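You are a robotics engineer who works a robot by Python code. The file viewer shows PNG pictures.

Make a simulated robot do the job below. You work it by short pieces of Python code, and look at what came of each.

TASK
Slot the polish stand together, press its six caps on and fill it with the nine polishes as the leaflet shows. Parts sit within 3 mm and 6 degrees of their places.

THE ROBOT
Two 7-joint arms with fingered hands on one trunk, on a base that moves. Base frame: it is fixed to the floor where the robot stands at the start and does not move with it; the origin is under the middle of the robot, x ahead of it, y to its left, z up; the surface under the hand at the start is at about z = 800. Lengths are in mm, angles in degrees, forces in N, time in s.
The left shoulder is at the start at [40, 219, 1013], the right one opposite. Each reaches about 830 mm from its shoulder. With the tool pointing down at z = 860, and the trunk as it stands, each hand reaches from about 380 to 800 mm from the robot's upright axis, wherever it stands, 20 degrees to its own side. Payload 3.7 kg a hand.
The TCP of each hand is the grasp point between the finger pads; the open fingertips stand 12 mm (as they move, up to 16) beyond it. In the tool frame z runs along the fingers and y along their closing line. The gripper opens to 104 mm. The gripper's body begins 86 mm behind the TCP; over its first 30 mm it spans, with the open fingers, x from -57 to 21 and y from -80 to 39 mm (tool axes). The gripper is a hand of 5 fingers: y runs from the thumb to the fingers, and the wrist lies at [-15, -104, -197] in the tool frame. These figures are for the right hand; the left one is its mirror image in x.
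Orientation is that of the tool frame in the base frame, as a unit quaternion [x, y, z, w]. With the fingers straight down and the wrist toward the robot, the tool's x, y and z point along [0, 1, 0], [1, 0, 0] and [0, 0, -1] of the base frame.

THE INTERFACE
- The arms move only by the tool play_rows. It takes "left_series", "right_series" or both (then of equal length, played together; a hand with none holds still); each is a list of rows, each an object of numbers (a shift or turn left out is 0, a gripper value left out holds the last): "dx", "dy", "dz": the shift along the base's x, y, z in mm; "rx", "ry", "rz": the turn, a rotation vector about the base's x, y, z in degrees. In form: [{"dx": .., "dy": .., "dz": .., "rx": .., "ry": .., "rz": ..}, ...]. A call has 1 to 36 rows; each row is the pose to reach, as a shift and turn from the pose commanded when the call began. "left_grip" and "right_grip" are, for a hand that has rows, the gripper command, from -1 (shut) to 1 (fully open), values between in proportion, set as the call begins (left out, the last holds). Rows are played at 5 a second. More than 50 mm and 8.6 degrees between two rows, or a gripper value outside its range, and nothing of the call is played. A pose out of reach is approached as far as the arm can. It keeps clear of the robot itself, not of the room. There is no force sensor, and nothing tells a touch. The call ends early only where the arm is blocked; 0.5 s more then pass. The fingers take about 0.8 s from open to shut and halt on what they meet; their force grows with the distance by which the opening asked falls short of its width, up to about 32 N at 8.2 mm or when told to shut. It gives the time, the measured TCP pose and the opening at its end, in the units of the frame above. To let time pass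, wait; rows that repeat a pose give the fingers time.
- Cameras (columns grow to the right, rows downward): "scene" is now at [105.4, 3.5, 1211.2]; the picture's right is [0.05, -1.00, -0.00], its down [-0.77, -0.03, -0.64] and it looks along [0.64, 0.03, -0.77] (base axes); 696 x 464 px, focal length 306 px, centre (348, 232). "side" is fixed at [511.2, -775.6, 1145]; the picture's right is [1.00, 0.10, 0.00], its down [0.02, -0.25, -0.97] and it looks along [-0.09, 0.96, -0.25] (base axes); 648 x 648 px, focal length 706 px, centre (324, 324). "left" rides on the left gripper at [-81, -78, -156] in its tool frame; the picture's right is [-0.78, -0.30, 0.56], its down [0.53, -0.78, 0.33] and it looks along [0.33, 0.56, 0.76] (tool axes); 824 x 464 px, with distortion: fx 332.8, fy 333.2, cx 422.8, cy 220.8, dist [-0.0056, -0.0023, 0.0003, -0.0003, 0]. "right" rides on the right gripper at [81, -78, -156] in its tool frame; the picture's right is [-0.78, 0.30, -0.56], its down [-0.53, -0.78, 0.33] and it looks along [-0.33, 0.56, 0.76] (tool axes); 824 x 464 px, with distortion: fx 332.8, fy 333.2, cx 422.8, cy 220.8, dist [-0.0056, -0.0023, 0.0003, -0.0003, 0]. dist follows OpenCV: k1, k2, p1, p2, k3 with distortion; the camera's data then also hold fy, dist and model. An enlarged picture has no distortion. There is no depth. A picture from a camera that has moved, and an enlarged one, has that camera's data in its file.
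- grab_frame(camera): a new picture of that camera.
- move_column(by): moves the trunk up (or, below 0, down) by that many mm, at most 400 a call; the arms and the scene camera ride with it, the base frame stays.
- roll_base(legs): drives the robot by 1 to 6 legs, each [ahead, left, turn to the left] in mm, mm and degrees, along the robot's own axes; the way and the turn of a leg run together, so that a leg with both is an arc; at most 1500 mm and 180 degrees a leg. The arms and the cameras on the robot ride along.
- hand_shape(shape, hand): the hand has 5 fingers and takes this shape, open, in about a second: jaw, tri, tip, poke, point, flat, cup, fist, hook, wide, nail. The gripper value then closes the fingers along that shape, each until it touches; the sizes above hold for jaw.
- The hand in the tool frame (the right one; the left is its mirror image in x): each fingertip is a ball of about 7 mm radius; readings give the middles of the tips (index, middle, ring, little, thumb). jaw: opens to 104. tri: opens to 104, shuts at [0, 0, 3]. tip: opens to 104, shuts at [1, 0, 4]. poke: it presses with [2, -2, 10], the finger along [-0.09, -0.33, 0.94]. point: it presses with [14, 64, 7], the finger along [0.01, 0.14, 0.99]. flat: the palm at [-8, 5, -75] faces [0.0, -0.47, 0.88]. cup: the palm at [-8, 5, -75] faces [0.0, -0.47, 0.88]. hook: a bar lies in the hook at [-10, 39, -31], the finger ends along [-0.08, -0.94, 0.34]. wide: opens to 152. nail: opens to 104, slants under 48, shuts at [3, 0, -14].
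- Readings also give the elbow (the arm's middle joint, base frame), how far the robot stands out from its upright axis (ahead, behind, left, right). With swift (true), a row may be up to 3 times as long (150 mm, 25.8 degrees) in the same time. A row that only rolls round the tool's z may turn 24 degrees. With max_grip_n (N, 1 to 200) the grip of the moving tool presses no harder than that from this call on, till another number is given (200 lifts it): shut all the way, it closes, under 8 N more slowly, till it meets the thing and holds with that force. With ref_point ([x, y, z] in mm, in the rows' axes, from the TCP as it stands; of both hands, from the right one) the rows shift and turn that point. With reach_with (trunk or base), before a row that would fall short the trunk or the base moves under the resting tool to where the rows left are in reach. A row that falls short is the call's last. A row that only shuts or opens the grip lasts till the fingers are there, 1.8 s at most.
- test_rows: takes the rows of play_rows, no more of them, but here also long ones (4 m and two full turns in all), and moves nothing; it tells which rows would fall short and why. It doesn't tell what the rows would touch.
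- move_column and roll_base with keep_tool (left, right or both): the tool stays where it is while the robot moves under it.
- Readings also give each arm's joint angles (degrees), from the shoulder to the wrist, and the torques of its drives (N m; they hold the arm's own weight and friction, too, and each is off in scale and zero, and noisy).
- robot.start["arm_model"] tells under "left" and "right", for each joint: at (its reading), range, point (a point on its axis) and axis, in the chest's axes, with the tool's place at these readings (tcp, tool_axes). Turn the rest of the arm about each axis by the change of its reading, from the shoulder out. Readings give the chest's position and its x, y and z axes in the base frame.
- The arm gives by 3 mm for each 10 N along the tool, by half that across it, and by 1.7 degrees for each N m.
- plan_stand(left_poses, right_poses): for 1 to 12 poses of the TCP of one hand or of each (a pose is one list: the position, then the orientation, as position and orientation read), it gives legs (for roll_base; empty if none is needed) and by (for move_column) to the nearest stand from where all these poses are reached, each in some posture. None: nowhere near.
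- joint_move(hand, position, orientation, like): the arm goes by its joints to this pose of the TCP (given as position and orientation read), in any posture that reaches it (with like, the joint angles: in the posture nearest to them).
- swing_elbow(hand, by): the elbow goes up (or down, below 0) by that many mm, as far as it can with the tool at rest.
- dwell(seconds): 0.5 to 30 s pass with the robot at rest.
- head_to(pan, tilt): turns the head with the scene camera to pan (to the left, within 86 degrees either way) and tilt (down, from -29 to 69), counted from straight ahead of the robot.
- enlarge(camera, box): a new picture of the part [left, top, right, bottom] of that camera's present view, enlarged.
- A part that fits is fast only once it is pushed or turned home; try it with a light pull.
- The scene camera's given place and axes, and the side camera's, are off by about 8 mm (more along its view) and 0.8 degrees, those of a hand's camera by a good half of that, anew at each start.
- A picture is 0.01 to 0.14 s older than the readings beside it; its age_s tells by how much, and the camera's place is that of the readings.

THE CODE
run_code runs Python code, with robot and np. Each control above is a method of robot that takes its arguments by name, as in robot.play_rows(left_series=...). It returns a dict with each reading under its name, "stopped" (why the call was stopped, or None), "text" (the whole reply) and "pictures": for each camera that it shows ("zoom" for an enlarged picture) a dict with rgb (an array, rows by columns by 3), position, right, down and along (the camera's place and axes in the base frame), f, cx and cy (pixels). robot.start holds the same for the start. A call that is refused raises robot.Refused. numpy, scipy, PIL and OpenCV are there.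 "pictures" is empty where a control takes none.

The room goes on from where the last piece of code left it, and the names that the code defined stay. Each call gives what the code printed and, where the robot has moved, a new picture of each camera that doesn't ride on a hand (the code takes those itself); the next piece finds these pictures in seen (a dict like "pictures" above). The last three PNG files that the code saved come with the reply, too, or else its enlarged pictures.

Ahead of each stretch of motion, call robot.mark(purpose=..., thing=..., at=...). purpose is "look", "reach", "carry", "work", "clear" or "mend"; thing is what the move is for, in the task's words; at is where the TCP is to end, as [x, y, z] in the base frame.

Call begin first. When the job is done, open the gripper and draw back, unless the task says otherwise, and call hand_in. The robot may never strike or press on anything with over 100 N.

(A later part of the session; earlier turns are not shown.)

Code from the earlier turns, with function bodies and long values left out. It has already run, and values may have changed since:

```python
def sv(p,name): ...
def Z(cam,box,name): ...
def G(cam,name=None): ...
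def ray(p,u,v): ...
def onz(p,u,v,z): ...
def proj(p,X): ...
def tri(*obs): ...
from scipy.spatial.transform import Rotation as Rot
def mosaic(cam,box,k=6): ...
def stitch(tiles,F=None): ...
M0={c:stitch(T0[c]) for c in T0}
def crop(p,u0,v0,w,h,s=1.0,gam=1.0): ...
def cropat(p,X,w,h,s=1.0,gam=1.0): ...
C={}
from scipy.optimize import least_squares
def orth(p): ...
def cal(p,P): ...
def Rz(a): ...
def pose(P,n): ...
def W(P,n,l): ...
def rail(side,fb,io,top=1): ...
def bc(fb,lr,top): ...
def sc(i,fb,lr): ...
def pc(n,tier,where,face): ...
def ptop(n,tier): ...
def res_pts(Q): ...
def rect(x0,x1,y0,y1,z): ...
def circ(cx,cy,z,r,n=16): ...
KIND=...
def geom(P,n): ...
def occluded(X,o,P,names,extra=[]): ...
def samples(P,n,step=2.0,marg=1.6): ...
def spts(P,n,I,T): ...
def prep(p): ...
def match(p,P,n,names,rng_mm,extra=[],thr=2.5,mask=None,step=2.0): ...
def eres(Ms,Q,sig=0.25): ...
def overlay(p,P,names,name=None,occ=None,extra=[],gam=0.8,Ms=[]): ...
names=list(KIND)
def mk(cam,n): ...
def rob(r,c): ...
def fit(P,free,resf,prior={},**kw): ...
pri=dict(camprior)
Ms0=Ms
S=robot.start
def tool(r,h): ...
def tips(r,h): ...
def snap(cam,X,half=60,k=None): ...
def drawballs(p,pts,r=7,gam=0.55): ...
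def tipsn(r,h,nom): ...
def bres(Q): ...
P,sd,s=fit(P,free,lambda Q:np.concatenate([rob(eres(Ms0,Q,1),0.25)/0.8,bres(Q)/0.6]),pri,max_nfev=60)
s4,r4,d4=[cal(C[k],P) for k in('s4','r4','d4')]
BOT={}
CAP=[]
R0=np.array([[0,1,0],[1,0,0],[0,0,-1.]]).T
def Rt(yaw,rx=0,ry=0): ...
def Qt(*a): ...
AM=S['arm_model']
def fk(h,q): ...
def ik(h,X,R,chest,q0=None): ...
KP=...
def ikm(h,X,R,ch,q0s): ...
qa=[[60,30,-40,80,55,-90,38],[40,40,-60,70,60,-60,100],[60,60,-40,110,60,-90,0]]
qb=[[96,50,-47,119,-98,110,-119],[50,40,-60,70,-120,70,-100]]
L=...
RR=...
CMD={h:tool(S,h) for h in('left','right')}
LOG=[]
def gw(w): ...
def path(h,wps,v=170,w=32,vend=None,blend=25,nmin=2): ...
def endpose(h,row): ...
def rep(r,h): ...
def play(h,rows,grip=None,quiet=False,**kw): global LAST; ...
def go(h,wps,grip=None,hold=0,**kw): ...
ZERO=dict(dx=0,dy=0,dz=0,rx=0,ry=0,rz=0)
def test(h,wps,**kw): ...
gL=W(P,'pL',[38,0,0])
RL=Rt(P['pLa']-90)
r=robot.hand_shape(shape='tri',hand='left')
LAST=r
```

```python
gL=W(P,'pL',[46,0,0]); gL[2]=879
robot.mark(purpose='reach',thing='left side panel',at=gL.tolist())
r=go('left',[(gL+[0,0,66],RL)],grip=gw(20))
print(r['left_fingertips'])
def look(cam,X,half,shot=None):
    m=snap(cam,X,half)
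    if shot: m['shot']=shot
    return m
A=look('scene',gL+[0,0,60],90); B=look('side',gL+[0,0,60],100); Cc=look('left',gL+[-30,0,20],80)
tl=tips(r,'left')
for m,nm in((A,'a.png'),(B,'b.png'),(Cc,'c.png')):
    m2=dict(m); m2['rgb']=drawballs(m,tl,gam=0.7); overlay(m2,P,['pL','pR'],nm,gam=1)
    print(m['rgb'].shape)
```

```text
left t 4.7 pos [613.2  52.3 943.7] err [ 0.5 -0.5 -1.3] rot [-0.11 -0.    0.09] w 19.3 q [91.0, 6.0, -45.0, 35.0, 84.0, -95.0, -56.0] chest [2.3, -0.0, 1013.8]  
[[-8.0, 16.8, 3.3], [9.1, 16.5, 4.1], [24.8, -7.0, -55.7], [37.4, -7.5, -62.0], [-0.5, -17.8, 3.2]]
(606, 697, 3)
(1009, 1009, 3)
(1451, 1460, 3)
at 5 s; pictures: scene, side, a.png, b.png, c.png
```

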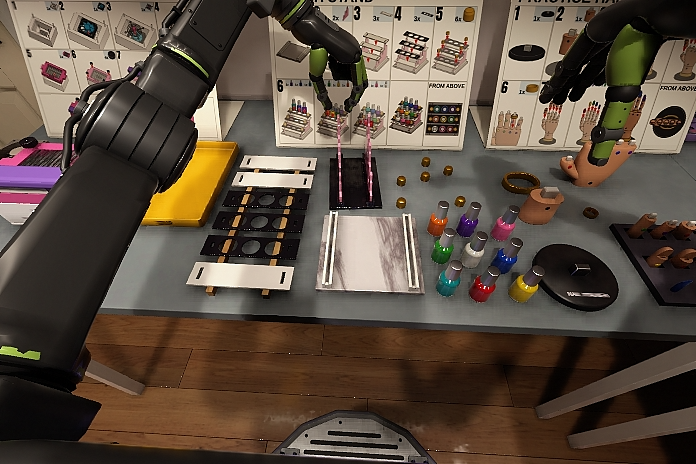

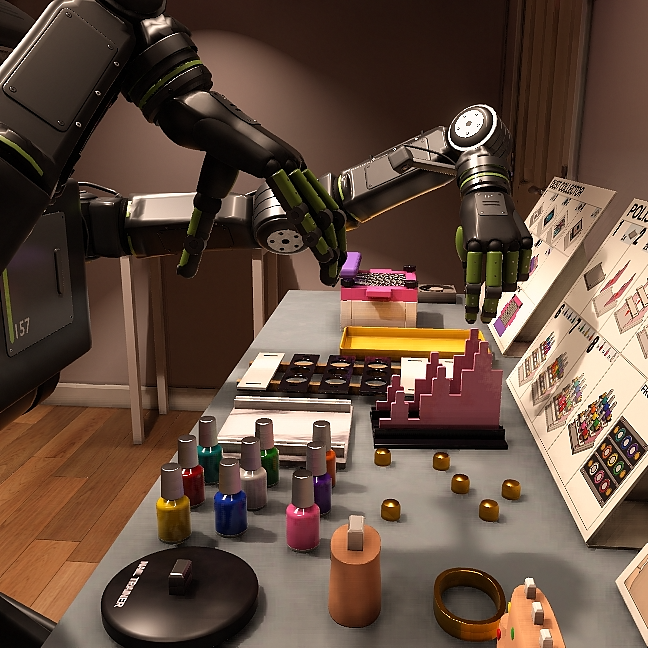

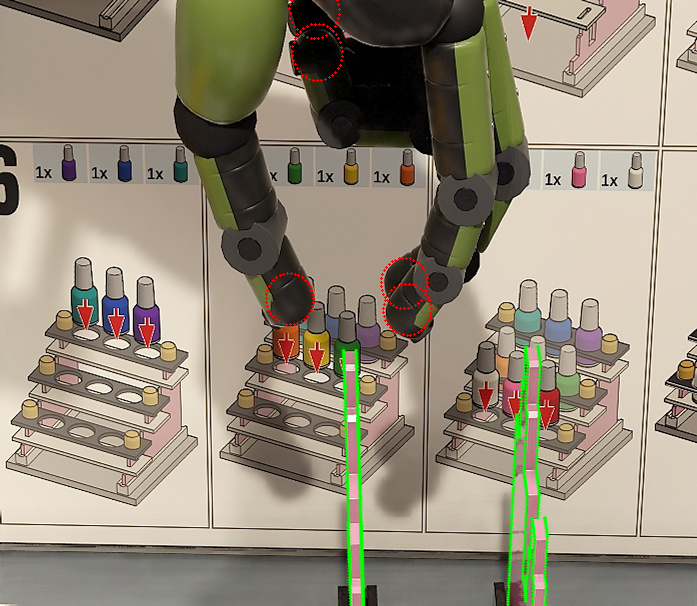

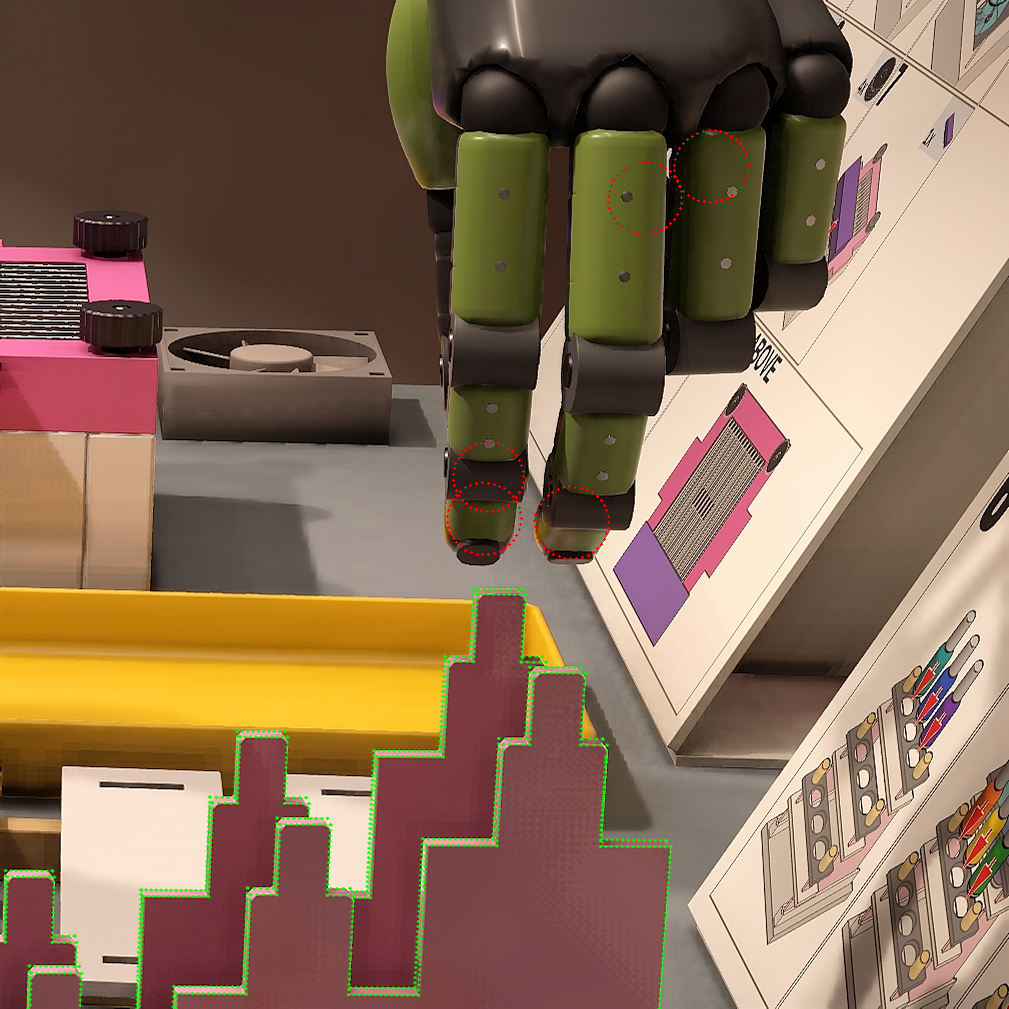

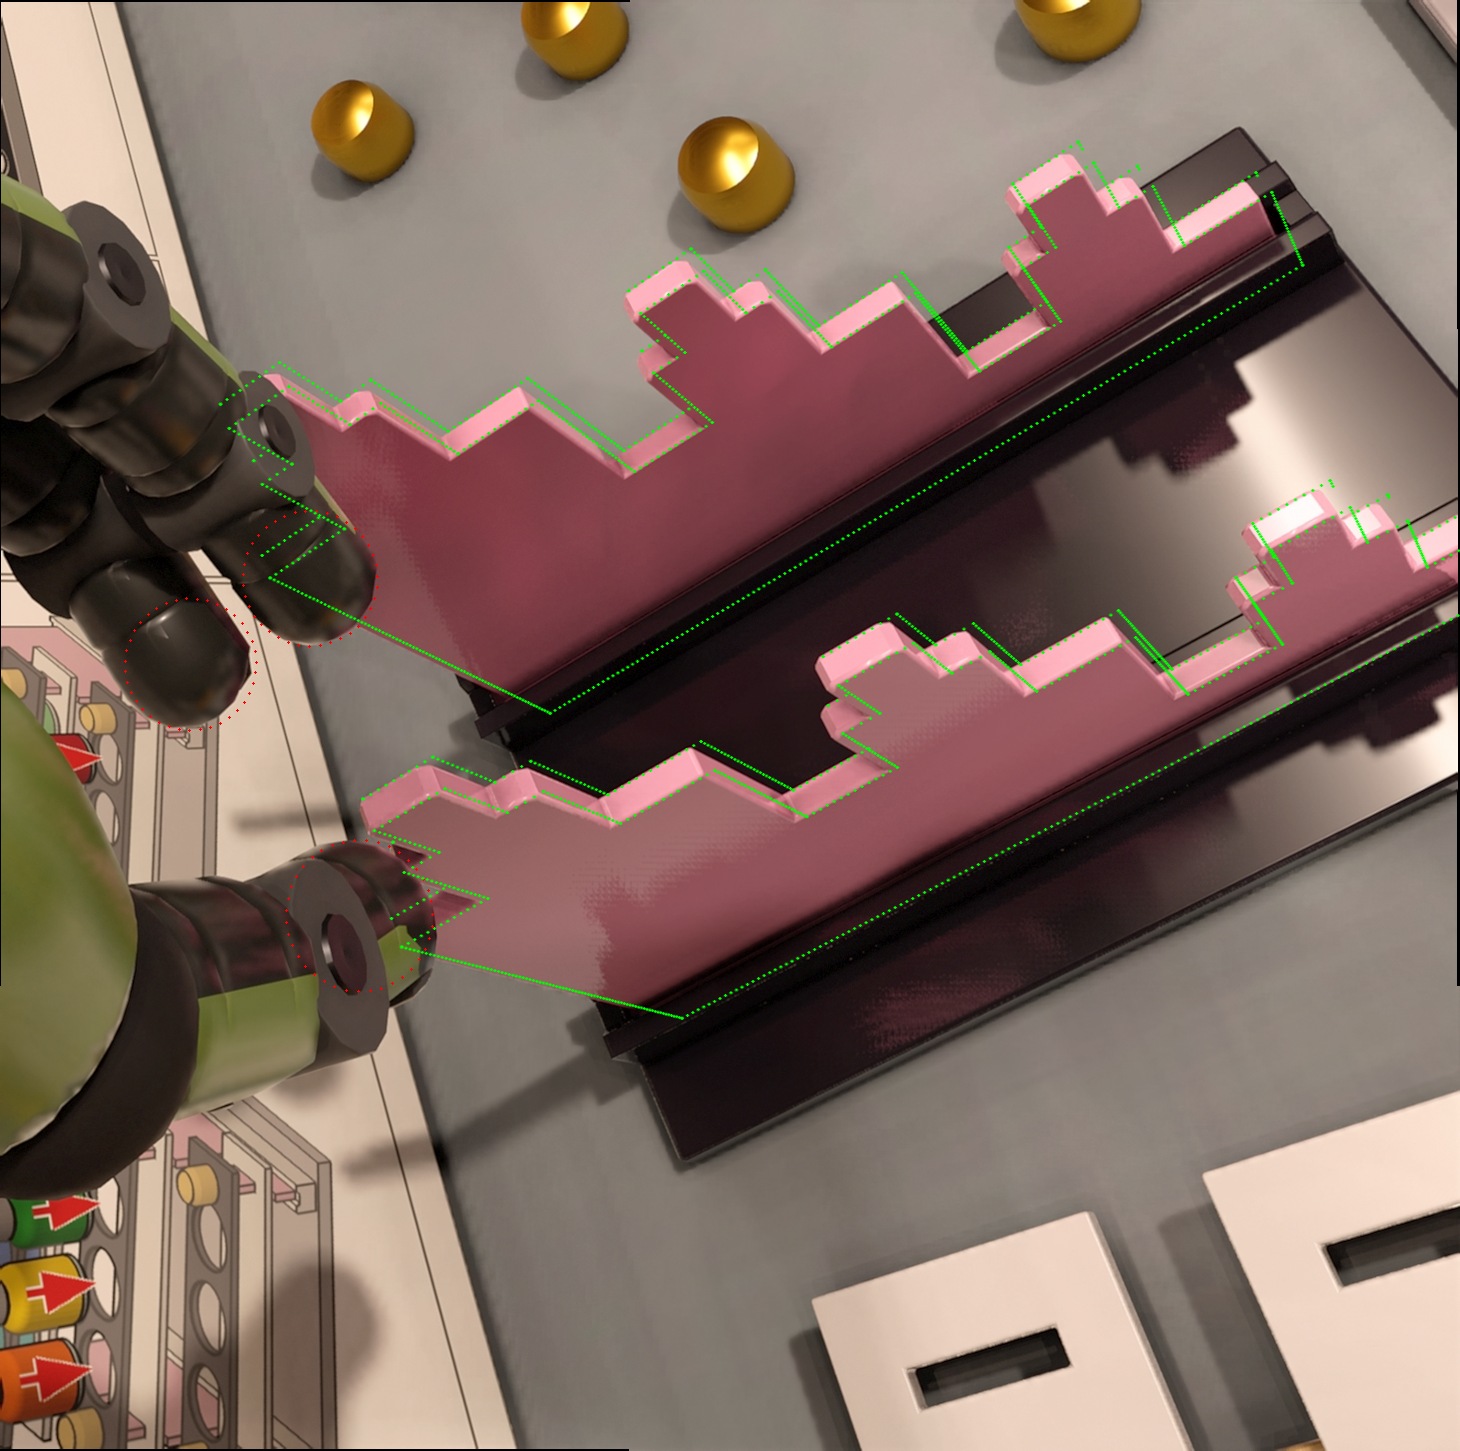

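```python
for c in('left','right','scene'): M0[c]['shot']=c+'0'
def shotpri(s,cam): return {f'n_{s}_{j}':(0,([.35,.35,.35,.06,.06,.06])[j]) for j in range(6)}
Cc['shot']='l1'
def handmask(p,r,h,rad=13):
    # rough capsules for the fingers, to skip edges hidden by them
    R,t=tool(r,h); tp_=np.array(r[h+'_fingertips']); sx=-1 if h=='left' else 1
    kn=np.array([[8,32,-80],[-14,38,-80],[-34,30,-75],[-50,20,-75],[5,-42,-75]])*[sx,1,1]
    mid=(tp_+kn)/2; mid[:4,1]=np.maximum(tp_[:4,1]+12,36); mid[:2,1]=np.minimum(tp_[:2,1]*0.55+31,66); mid[4,1]=min(tp_[4,1]*0.35-30,-35); mid[:,2]=[-33,-36,-42,-45,-45]
    segs=[(tp_[i],mid[i],rad-3) for i in range(5)]+[(mid[i],kn[i],rad+(4 if i==4 else 0)) for i in range(5)]+[(np.array([-12*sx,10,-95]),np.array([-15*sx,-104,-197]),45)]
    pts=np.concatenate([np.hstack([(a+(b-a)*np.linspace(0,1,9)[:,None])@R.T+t,np.full((9,1),rr)]) for a,b,rr in segs])
    o=cal(p,P)['position']
    def f(X,uv):
        d=X-o; L=np.linalg.norm(d,axis=1); d=d/L[:,None]; c=pts[:,:3]-o; al=d@c.T
        dist=np.sqrt(np.maximum((c**2).sum(1)[None]-al**2,0))
        return ~((dist<pts[:,3][None])&(al<L[:,None]+3)&(al>0)).any(1)
    return f
def AND(*fs): return lambda X,uv: np.logical_and.reduce([f(X,uv) for f in fs])
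def snapfit(p,objs,names,rngs=(2.0,1.0,0.6),masks={},mask0=None):
    # find this one picture's own pose offset, then give the matches
    global P
    keys=[f"n_{p['shot']}_{j}" for j in range(6)]; Q=dict(P)
    for rg in rngs:
        Ms=[m for n in objs for m in [match(p,Q,n,names,rg,mask=AND(masks.get(n,lambda X,uv:np.ones(len(X),bool)),mask0 or (lambda X,uv:np.ones(len(X),bool))),step=3)] if m and len(m['I'])>3]
        Q,sd,s=fit(Q,keys,lambda Q:rob(eres(Ms,Q,1),rg/3)/0.8,{k:(0,[2,2,2,.3,.3,.3][j]) for j,k in enumerate(keys)})
    print(p['cam'],'own offset',np.round([Q[k] for k in keys],2),'med',np.median(np.abs(eres(Ms,Q,1))).round(3),len(eres(Ms,Q,1)))
    return Ms,Q
hm=handmask(Cc,r,'left')
Ms1,Q=snapfit(Cc,['pL','pR','s4','s5'],names,masks={'pL':mk('left','pL'),'pR':mk('left','pR')},mask0=hm)
pri2=dict(pri)
for s_ in('left0','right0','scene0','l1'): pri2.update(shotpri(s_,0))
for k in pri2: P.setdefault(k,0.)
for j in range(6): P[f'n_l1_{j}']=Q[f'n_l1_{j}']
free=[k for k in P if k not in('H1','bT')]
P,sd,s=fit(P,free,lambda Q:np.concatenate([rob(eres(Ms0+Ms1,Q,1),0.25)/0.8,bres(Q)/0.6]),pri2,max_nfev=40)
print({k:(round(P[k],2),round(sd[k],2)) for k in free if k[:2] in('c_','n_','pR','pL','bx','by','ba','z0','sz')})
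INFO=dict(keys=free,mean=np.array([P[k] for k in free]),cov=np.linalg.pinv(s.jac.T@s.jac))
o,d=ray(cal(A,P),529,172); X=o+d*(625-o[0])/d[0]; print('PIP outer',X, 'other panel face',W(P,'pR',[46,2,0]))
```

```text
left own offset [ 0.88 -0.6  -1.66  0.07 -0.    0.04] med 0.073 477
{'z0': (801.83, 0.43), 'bx': (393.08, 0.26), 'by': (-12.05, 0.34), 'ba': (0.46, 0.07), 'pRx': (571.99, 0.28), 'pRy': (-7.04, 0.3), 'pRa': (4.89, 0.07), 'pRz': (801.16, 0.4), 'pLx': (567.24, 0.27), 'pLy': (48.7, 0.31), 'pLa': (4.85, 0.08), 'sz': (817.21, 0.43), 'c_scene0': (-4.47, 0.75), 'c_scene1': (7.77, 0.52), 'c_scene2': (-10.85, 0.61), 'c_scene3': (-0.02, 0.07), 'c_scene4': (-0.39, 0.07), 'c_scene5': (-0.18, 0.07), 'c_side0': (0.39, 0.74), 'c_side1': (3.27, 0.51), 'c_side2': (-1.2, 0.94), 'c_side3': (-0.43, 0.03), 'c_side4': (0.05, 0.05), 'c_side5': (-0.16, 0.03), 'c_left0': (1.29, 0.43), 'c_left1': (1.91, 0.45), 'c_left2': (-9.4, 0.45), 'c_left3': (0.13, 0.09), 'c_left4': (0.15, 0.08), 'c_left5': (0.22, 0.07), 'c_right0': (-1.76, 0.48), 'c_right1': (3.38, 0.46), 'c_right2': (1.63, 0.65), 'c_right3': (0.11, 0.09), 'c_right4': (-0.19, 0.09), 'c_right5': (-0.33, 0.08), 'n_left0_0': (-0.1, 0.29), 'n_left0_1': (-0.08, 0.3), 'n_left0_2': (0.37, 0.29), 'n_left0_3': (0.02, 0.05), 'n_left0_4': (-0.03, 0.05), 'n_left0_5': (0.01, 0.05), 'n_right0_0': (0.17, 0.3), 'n_right0_1': (0.11, 0.3), 'n_right0_2': (0.01, 0.35), 'n_right0_3': (-0.0, 0.06), 'n_right0_4': (0.02, 0.06), 'n_right0_5': (-0.01, 0.06), 'n_scene0_0': (0.0, 0.32), 'n_scene0_1': (0.02, 0.31), 'n_scene0_2': (-0.04, 0.33), 'n_scene0_3': (-0.01, 0.05), 'n_scene0_4': (-0.01, 0.05), 'n_scene0_5': (-0.01, 0.05), 'n_l1_0': (0.23, 0.28), 'n_l1_1': (-0.32, 0.29), 'n_l1_2': (-0.48, 0.3), 'n_l1_3': (0.04, 0.05), 'n_l1_4': (0.05, 0.05), 'n_l1_5': (0.01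, 0.05)}
PIP outer [625.     0.45 973.26] other panel face [617.65  -1.12 801.16]
at 5 s; pictures: none, as the robot has not moved
```

```python
gL=W(P,'pL',[46,0,0]); gL[2]=879; RL=Rt(P['pLa']-90)
r=go('left',[(gL+[-0.4,1.5,35],RL),(gL+[-0.4,1.3,1],RL)],grip=gw(13),v=80)
print(r['left_fingertips'])
r=play('left',[dict(ZERO,dy=-0.5),dict(ZERO,dy=-0.8),dict(ZERO,dy=-0.8),dict(ZERO,dy=-0.8)],grip=-1,max_grip_n=25)
print(r['left_fingertips'])
A=look('scene',gL+[-30,0,0],90); B=look('side',gL+[-30,0,0],100); Cc=look('left',gL+[-45,0,-10],75)
for m,nm in((A,'a.png'),(B,'b.png'),(Cc,'c.png')): overlay(m,P,['pL','pR'],nm,gam=.8)
```

```text
left t 7.0 pos [612.9  55.7 881.9] err [0.2 1.8 1.9] rot [-0.12  0.11  0.08] w 13.3 q [82.0, 9.0, -45.0, 43.0, 83.0, -92.0, -56.0] chest [2.3, -0.1, 1013.8]  
[[-9.3, 13.8, 3.2], [9.4, 12.2, 3.8], [24.8, -7.0, -55.7], [36.3, -7.7, -60.8], [-0.2, -14.1, 2.5]]
left t 8.7 pos [611.2  52.1 881.5] err [-1.5 -1.   1.5] rot [-0.23  0.11 -0.14] w 0.0 q [82.0, 9.0, -45.0, 43.0, 83.0, -92.0, -55.0] chest [2.0, -0.1, 1013.8]  
[[-4.6, 6.5, 2.9], [7.4, 5.9, 4.1], [25.5, -6.9, -61.5], [36.5, -7.0, -67.7], [-0.3, -6.4, 3.1]]
at 9 s; pictures: scene, side, a.png, b.png, c.png
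```

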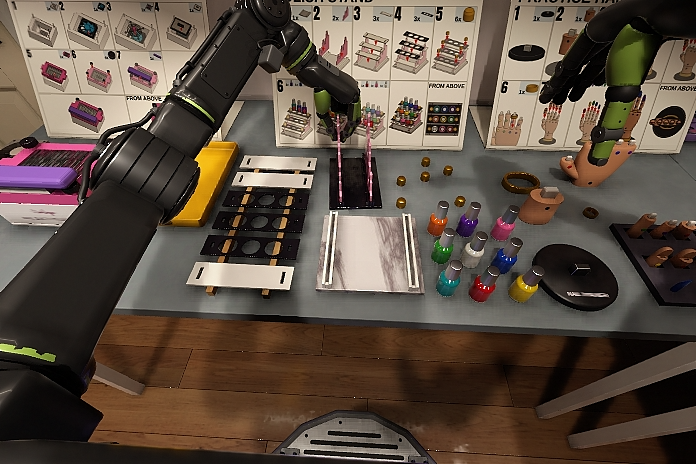

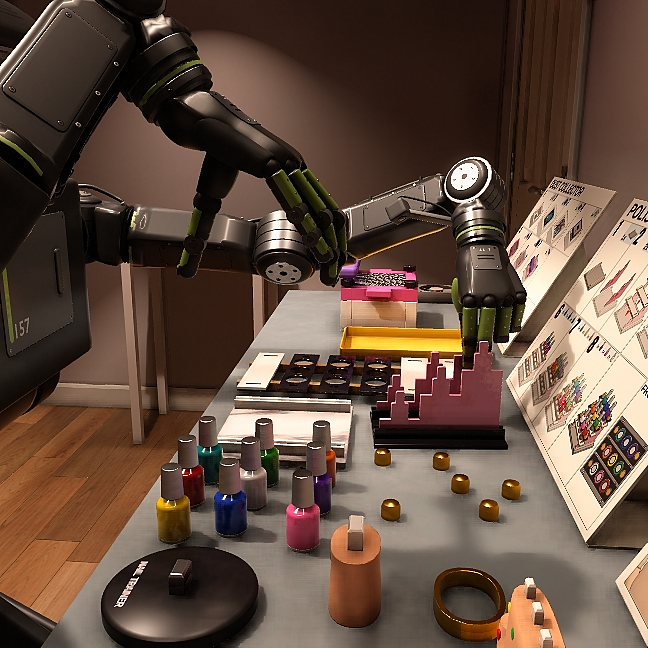

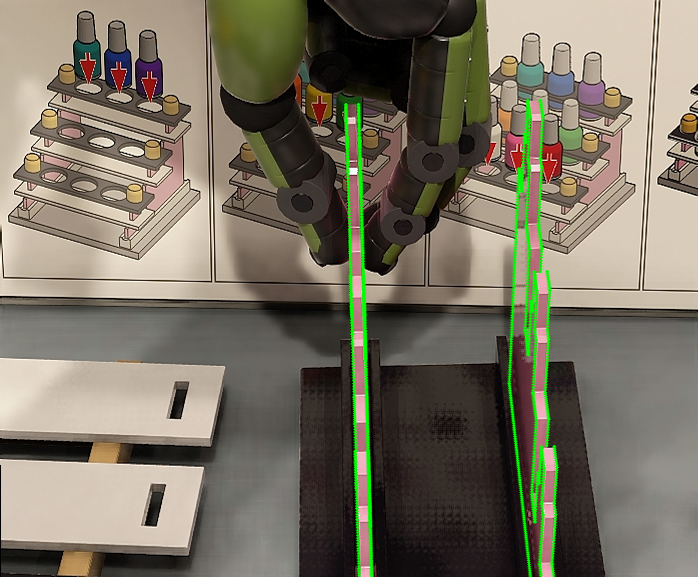

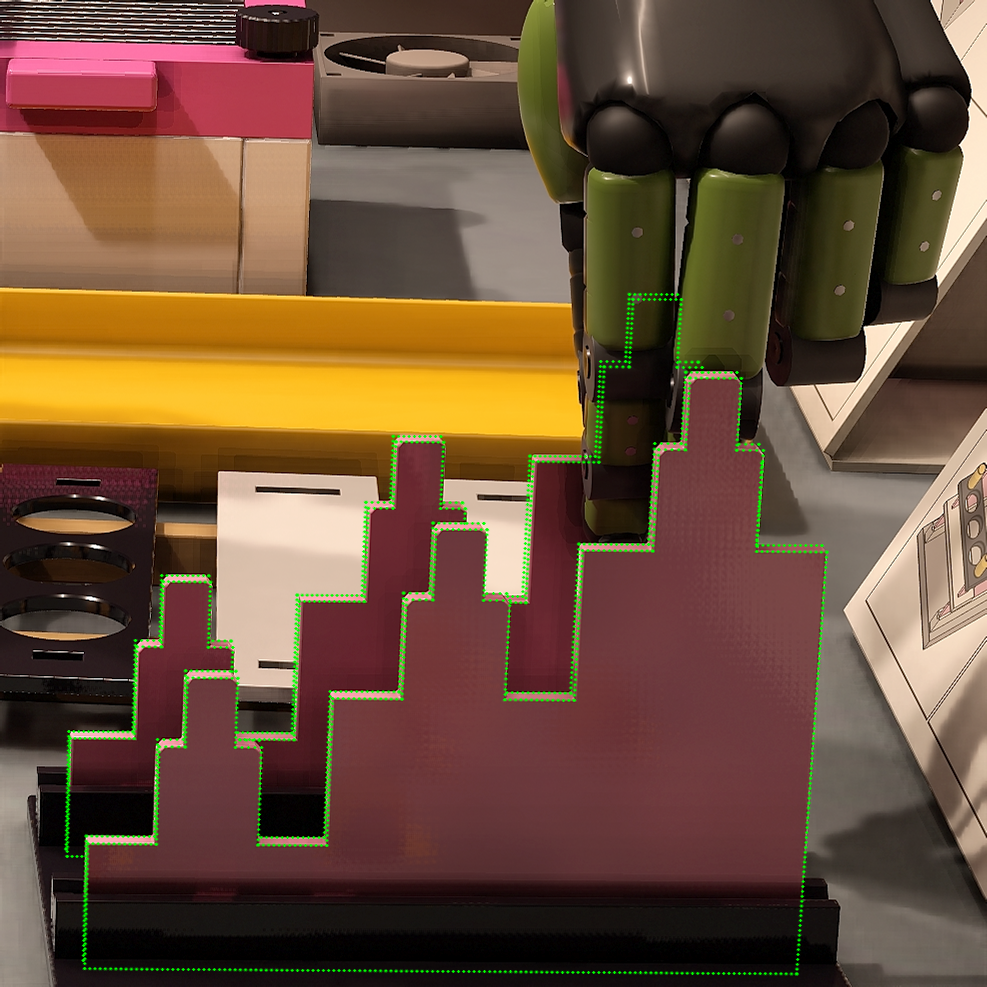

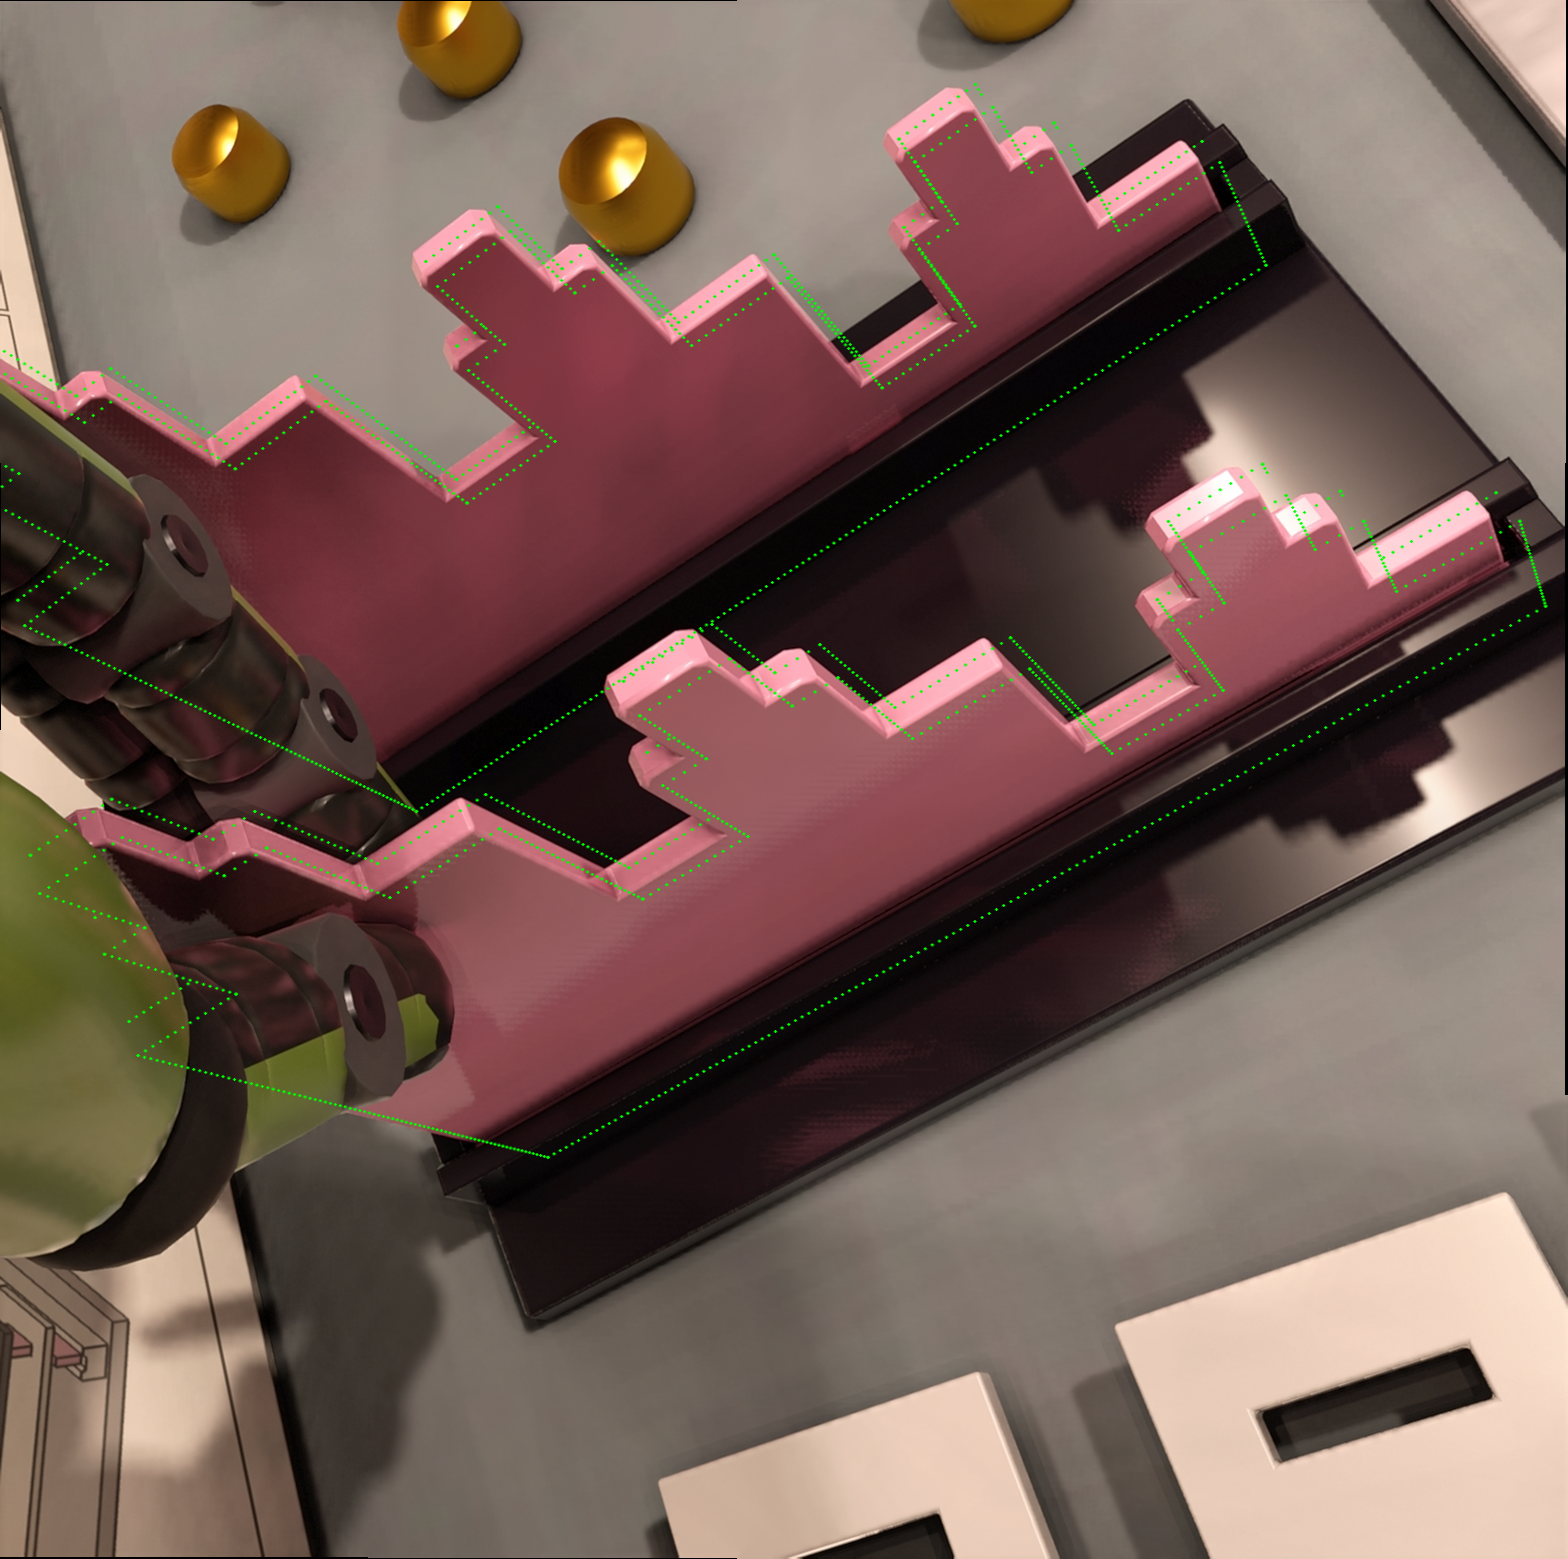

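```python
def move_obj(h,Rfrom,tfrom,Rto,tto):
    R,t=CMD[h]; D=Rto@Rfrom.T; return D@(t-tfrom)+tto, D@R
Rp,tp_=pose(P,'pL'); Rb=Rz(P['ba']); tb=W(P,'b',[0,64,0]); tb[2]=tp_[2]+23
X1,R1=move_obj('left',Rp,tp_,Rb,tb); X1[2]+=1.0
robot.mark(purpose='carry',thing='left side panel',at=(X1-[0,0,20]).tolist())
t0=CMD['left'][1].copy()
r=go('left',[(t0+[0,0,45],None),(X1+[0,0,22],R1),(X1,R1)],v=130,blend=18,hold=1)
P.update(pLx=tb[0],pLy=tb[1],pLz=tb[2],pLa=P['ba'],pLrx=0.,pLry=0.)
c0=tb+[0,0,50]
A=look('scene',c0,95); B=look('side',c0,90); Cc=look('left',c0+[0,0,-10],80); Dd=look('right',c0,95)
for m,nm in((A,'a.png'),(B,'b.png'),(Dd,'c.png')): overlay(m,P,['pL','b'],nm,gam=.8)
```

```text
left t 11.7 pos [436.7  52.7 905. ] err [-1.5 -0.1  1. ] rot [ 0.   -0.11  0.11] w 0.0 q [69.0, 26.0, -42.0, 100.0, 91.0, -96.0, -22.0] chest [1.7, 0.1, 1009.2]
at 12 s; pictures: scene, side, a.png, b.png, c.png
```

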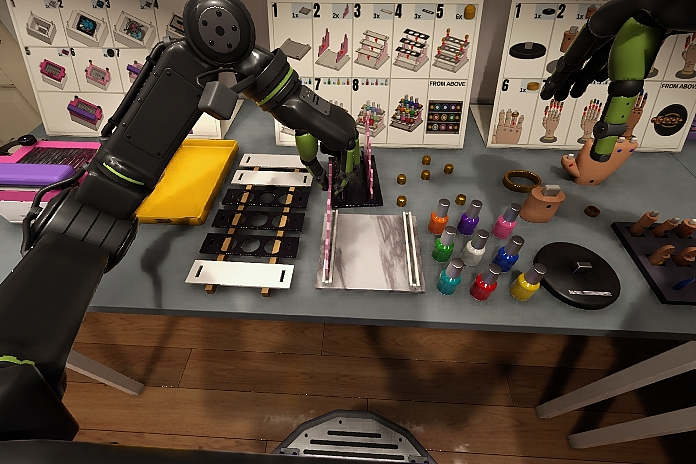

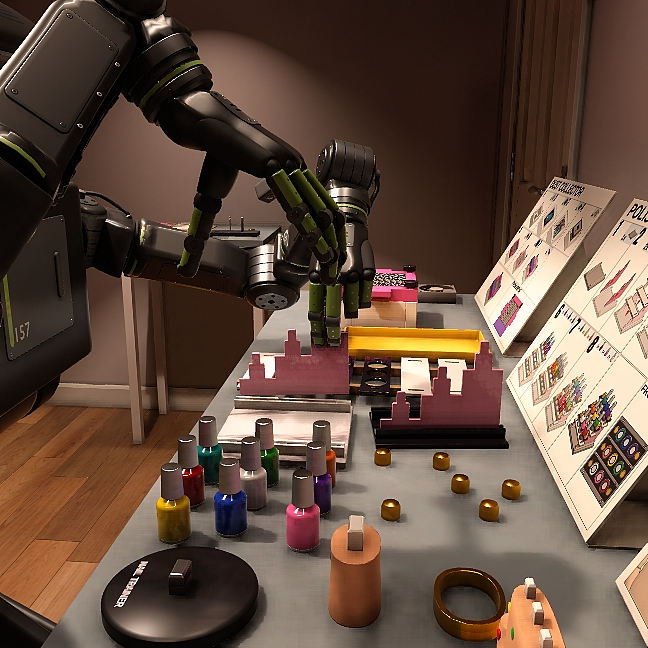

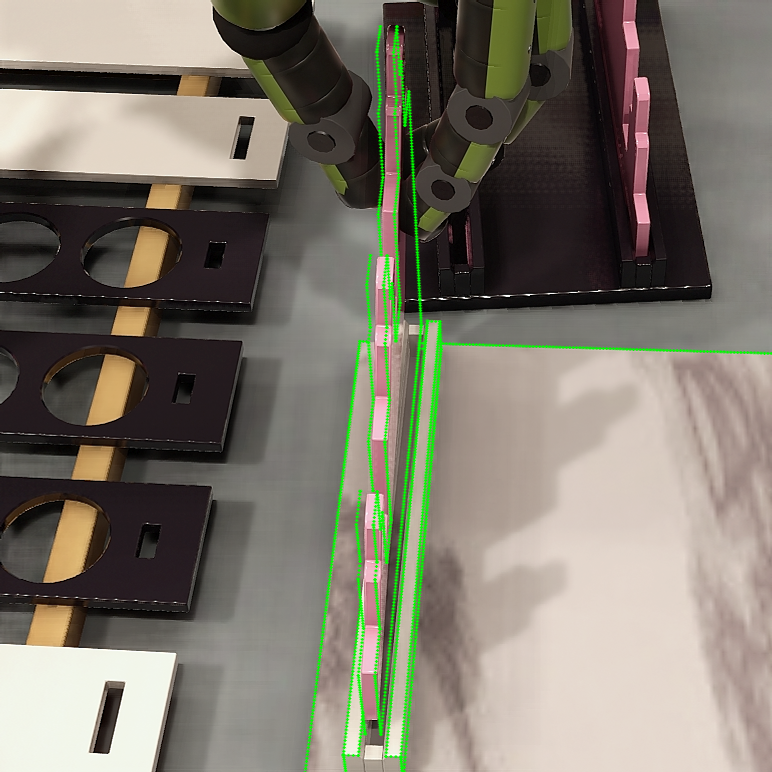

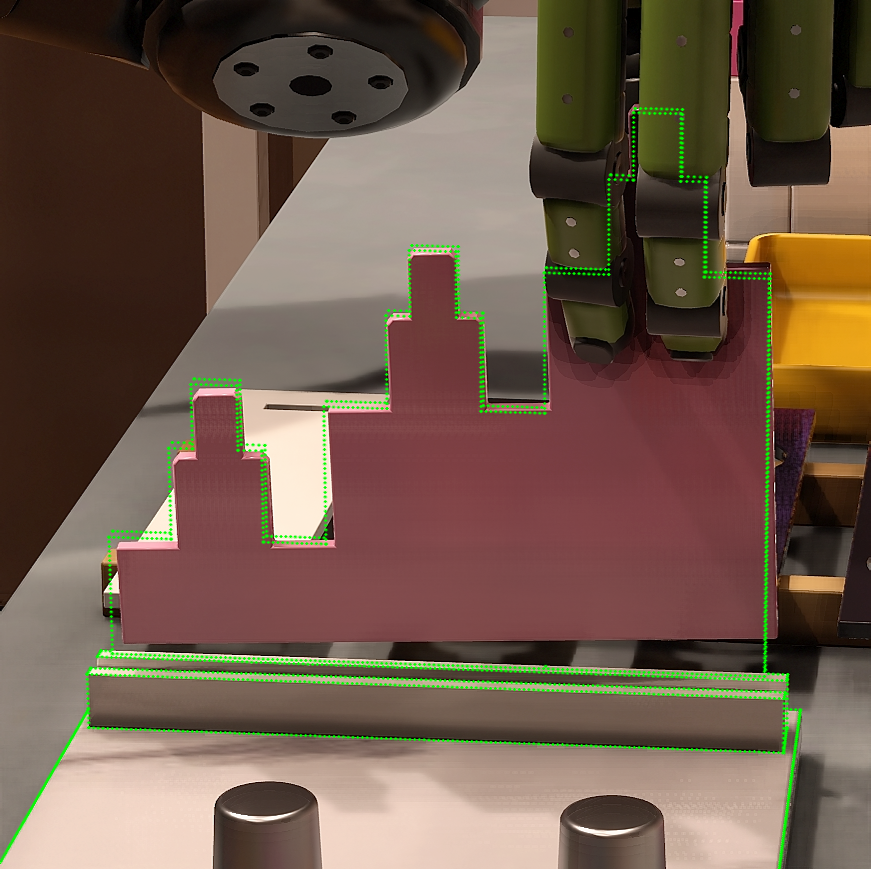

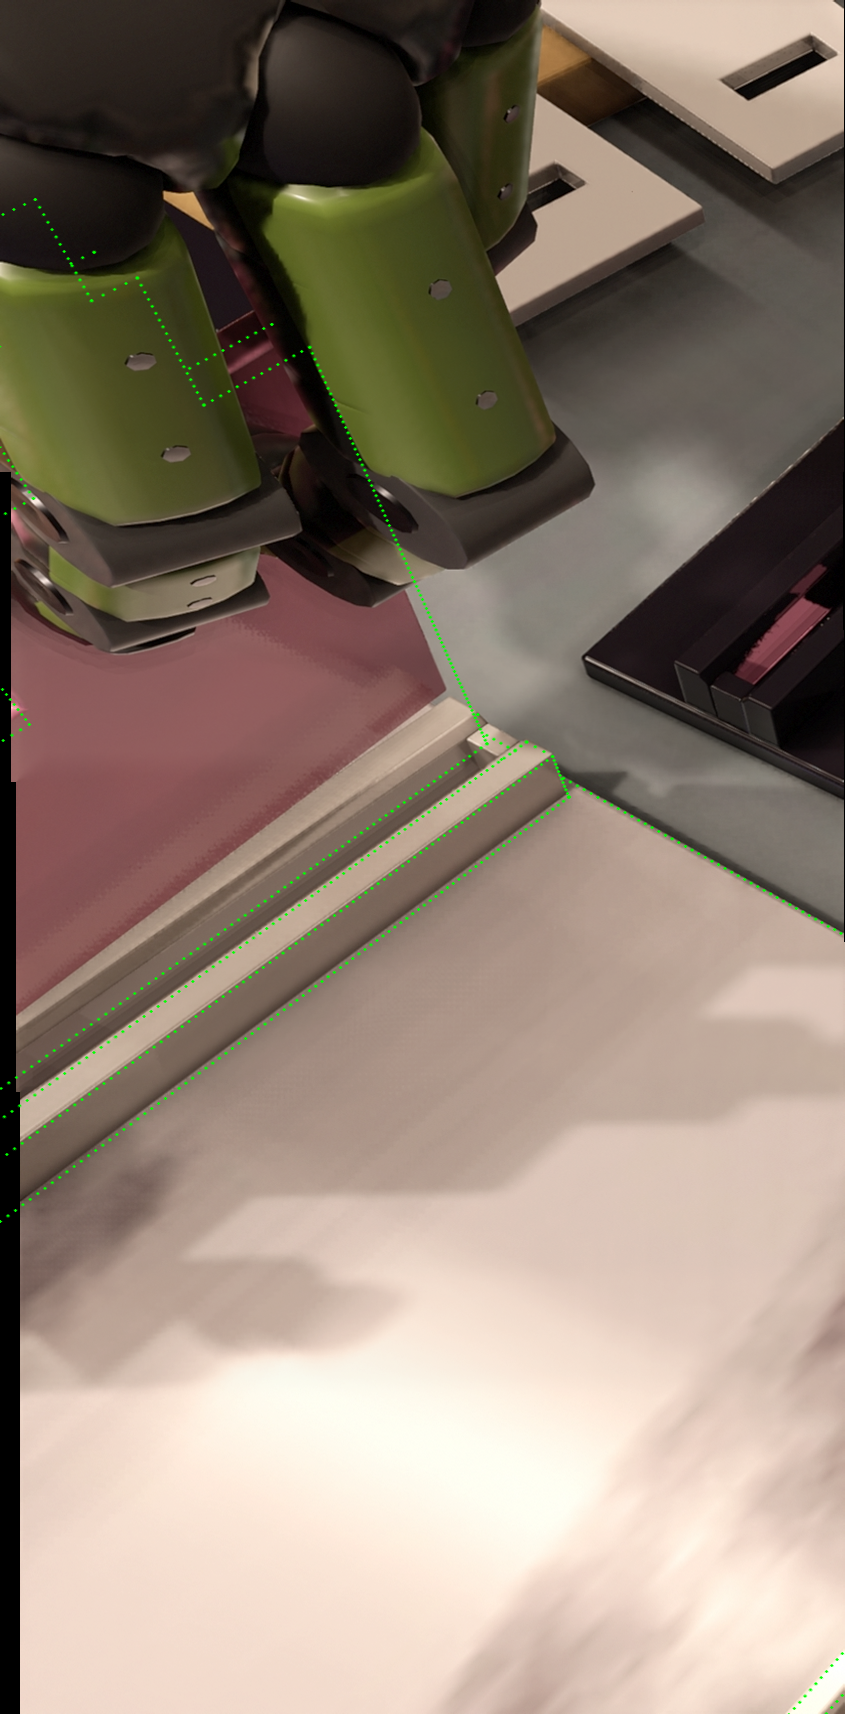

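```python
P['pLz']+=5; P['pRz']+=5; P['H1']=21.
for k,v in dict(TL=46.,SH=30.,Yg=64.).items(): P[k]=v
ONE=lambda X,uv:np.ones(len(X),bool)
NS=[0]
def solve(pics,freeobj,static,rngs=(3.0,1.5,0.8,0.5),extra_free=[],masks={},occ=None,sp=(3,3,3,2,2,2),verbose=True,commit=True,r=None,hands=('left','right')):
    """pics: stitched pictures; freeobj: {name:[suffixes]}"""
    global P
    r=r or LAST; Q=dict(P); keys=[]; pr={}
    for p in pics:
        if p['cam']!='side':
            if 'shot' not in p: NS[0]+=1; p['shot']=f'k{NS[0]}'
            for j in range(6):
                k=f"n_{p['shot']}_{j}"; keys.append(k); pr[k]=(0,[.8,.8,.8,.1,.1,.1][j]); Q.setdefault(k,0.)
    ok=[]
    for n,l in freeobj.items():
        for sfx in l:
            k=n+sfx; Q.setdefault(k,0. if sfx in('rx','ry') else pose(Q,n)[1][2]); keys.append(k); ok.append(k); pr[k]=(Q[k],dict(zip(['x','y','z','a','rx','ry'],sp))[sfx])
    for k in extra_free: keys.append(k); ok.append(k); pr[k]=(Q[k],2.)
    objs=list(freeobj)+list(static); occ=occ or objs
    hms={id(p):AND(*[handmask(p,p.get('r',r),h) for h in hands]) for p in pics}
    for rg in rngs:
        Ms=[m for p in pics for n in objs for m in [match(p,Q,n,occ,rg if n in freeobj else min(rg,1.5),mask=AND(hms[id(p)],masks.get((p['cam'],n),ONE),masks.get(n,ONE)),step=2.5 if KIND[n]!='base' else 4)] if m and len(m['I'])>3]
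        Q,sd,s=fit(Q,keys,lambda Q:rob(eres(Ms,Q,1),rg/2.5)/0.6,pr,max_nfev=15)
    if verbose:
        print('fit',{k:(round(Q[k],2),round(sd[k],2)) for k in ok})
        print('  ',[(m['p']['cam'],m['n'],len(m['I']),round(float(np.median(np.abs(eres([m],Q,1)))),2)) for m in Ms])
        print('  ',{p['cam']:np.round([Q[f"n_{p['shot']}_{j}"] for j in range(6)],2).tolist() for p in pics if 'shot' in p})
    if commit: P=Q
    return Q
ALL6=['x','y','z','a','rx','ry']
P['pLry']=-1.7; P['pLx']+=1.5; P['pLz']-=0.5
sideb={('side','b'):lambda X,uv:(X[:,1]>0)|(X[:,0]>462)}
solve([A,B,Cc,Dd],{'pL':ALL6},['b'],extra_free=['H1'],masks=sideb)
for m,nm in((A,'a.png'),(B,'b.png'),(Cc,'c.png')): overlay(m,P,['pL','b'],nm,gam=.8)
print(W(P,'b',[0,64,P['bT']]),P['ba'])
```

```text
fit {'pLx': (394.88, 0.09), 'pLy': (54.69, 0.07), 'pLz': (828.7, 0.1), 'pLa': (2.26, 0.07), 'pLrx': (2.95, 0.08), 'pLry': (-1.71, 0.09), 'H1': (21.43, 0.14)}
   [('scene', 'pL', 298, 0.09), ('scene', 'b', 186, 0.11), ('side', 'pL', 279, 0.13), ('side', 'b', 231, 0.09), ('left', 'pL', 273, 0.11), ('left', 'b', 324, 0.09), ('right', 'pL', 31, 0.22), ('right', 'b', 99, 0.08)]
   {'scene': [0.17, -0.07, 0.18, 0.02, -0.03, -0.03], 'left': [0.78, 0.46, 0.07, 0.08, -0.02, 0.1], 'right': [-0.11, 0.12, 0.29, -0.02, 0.02, -0.02]}
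[392.56  51.95 809.33] 0.4649469222665396
at 12 s; pictures: a.png, b.png, c.png
```

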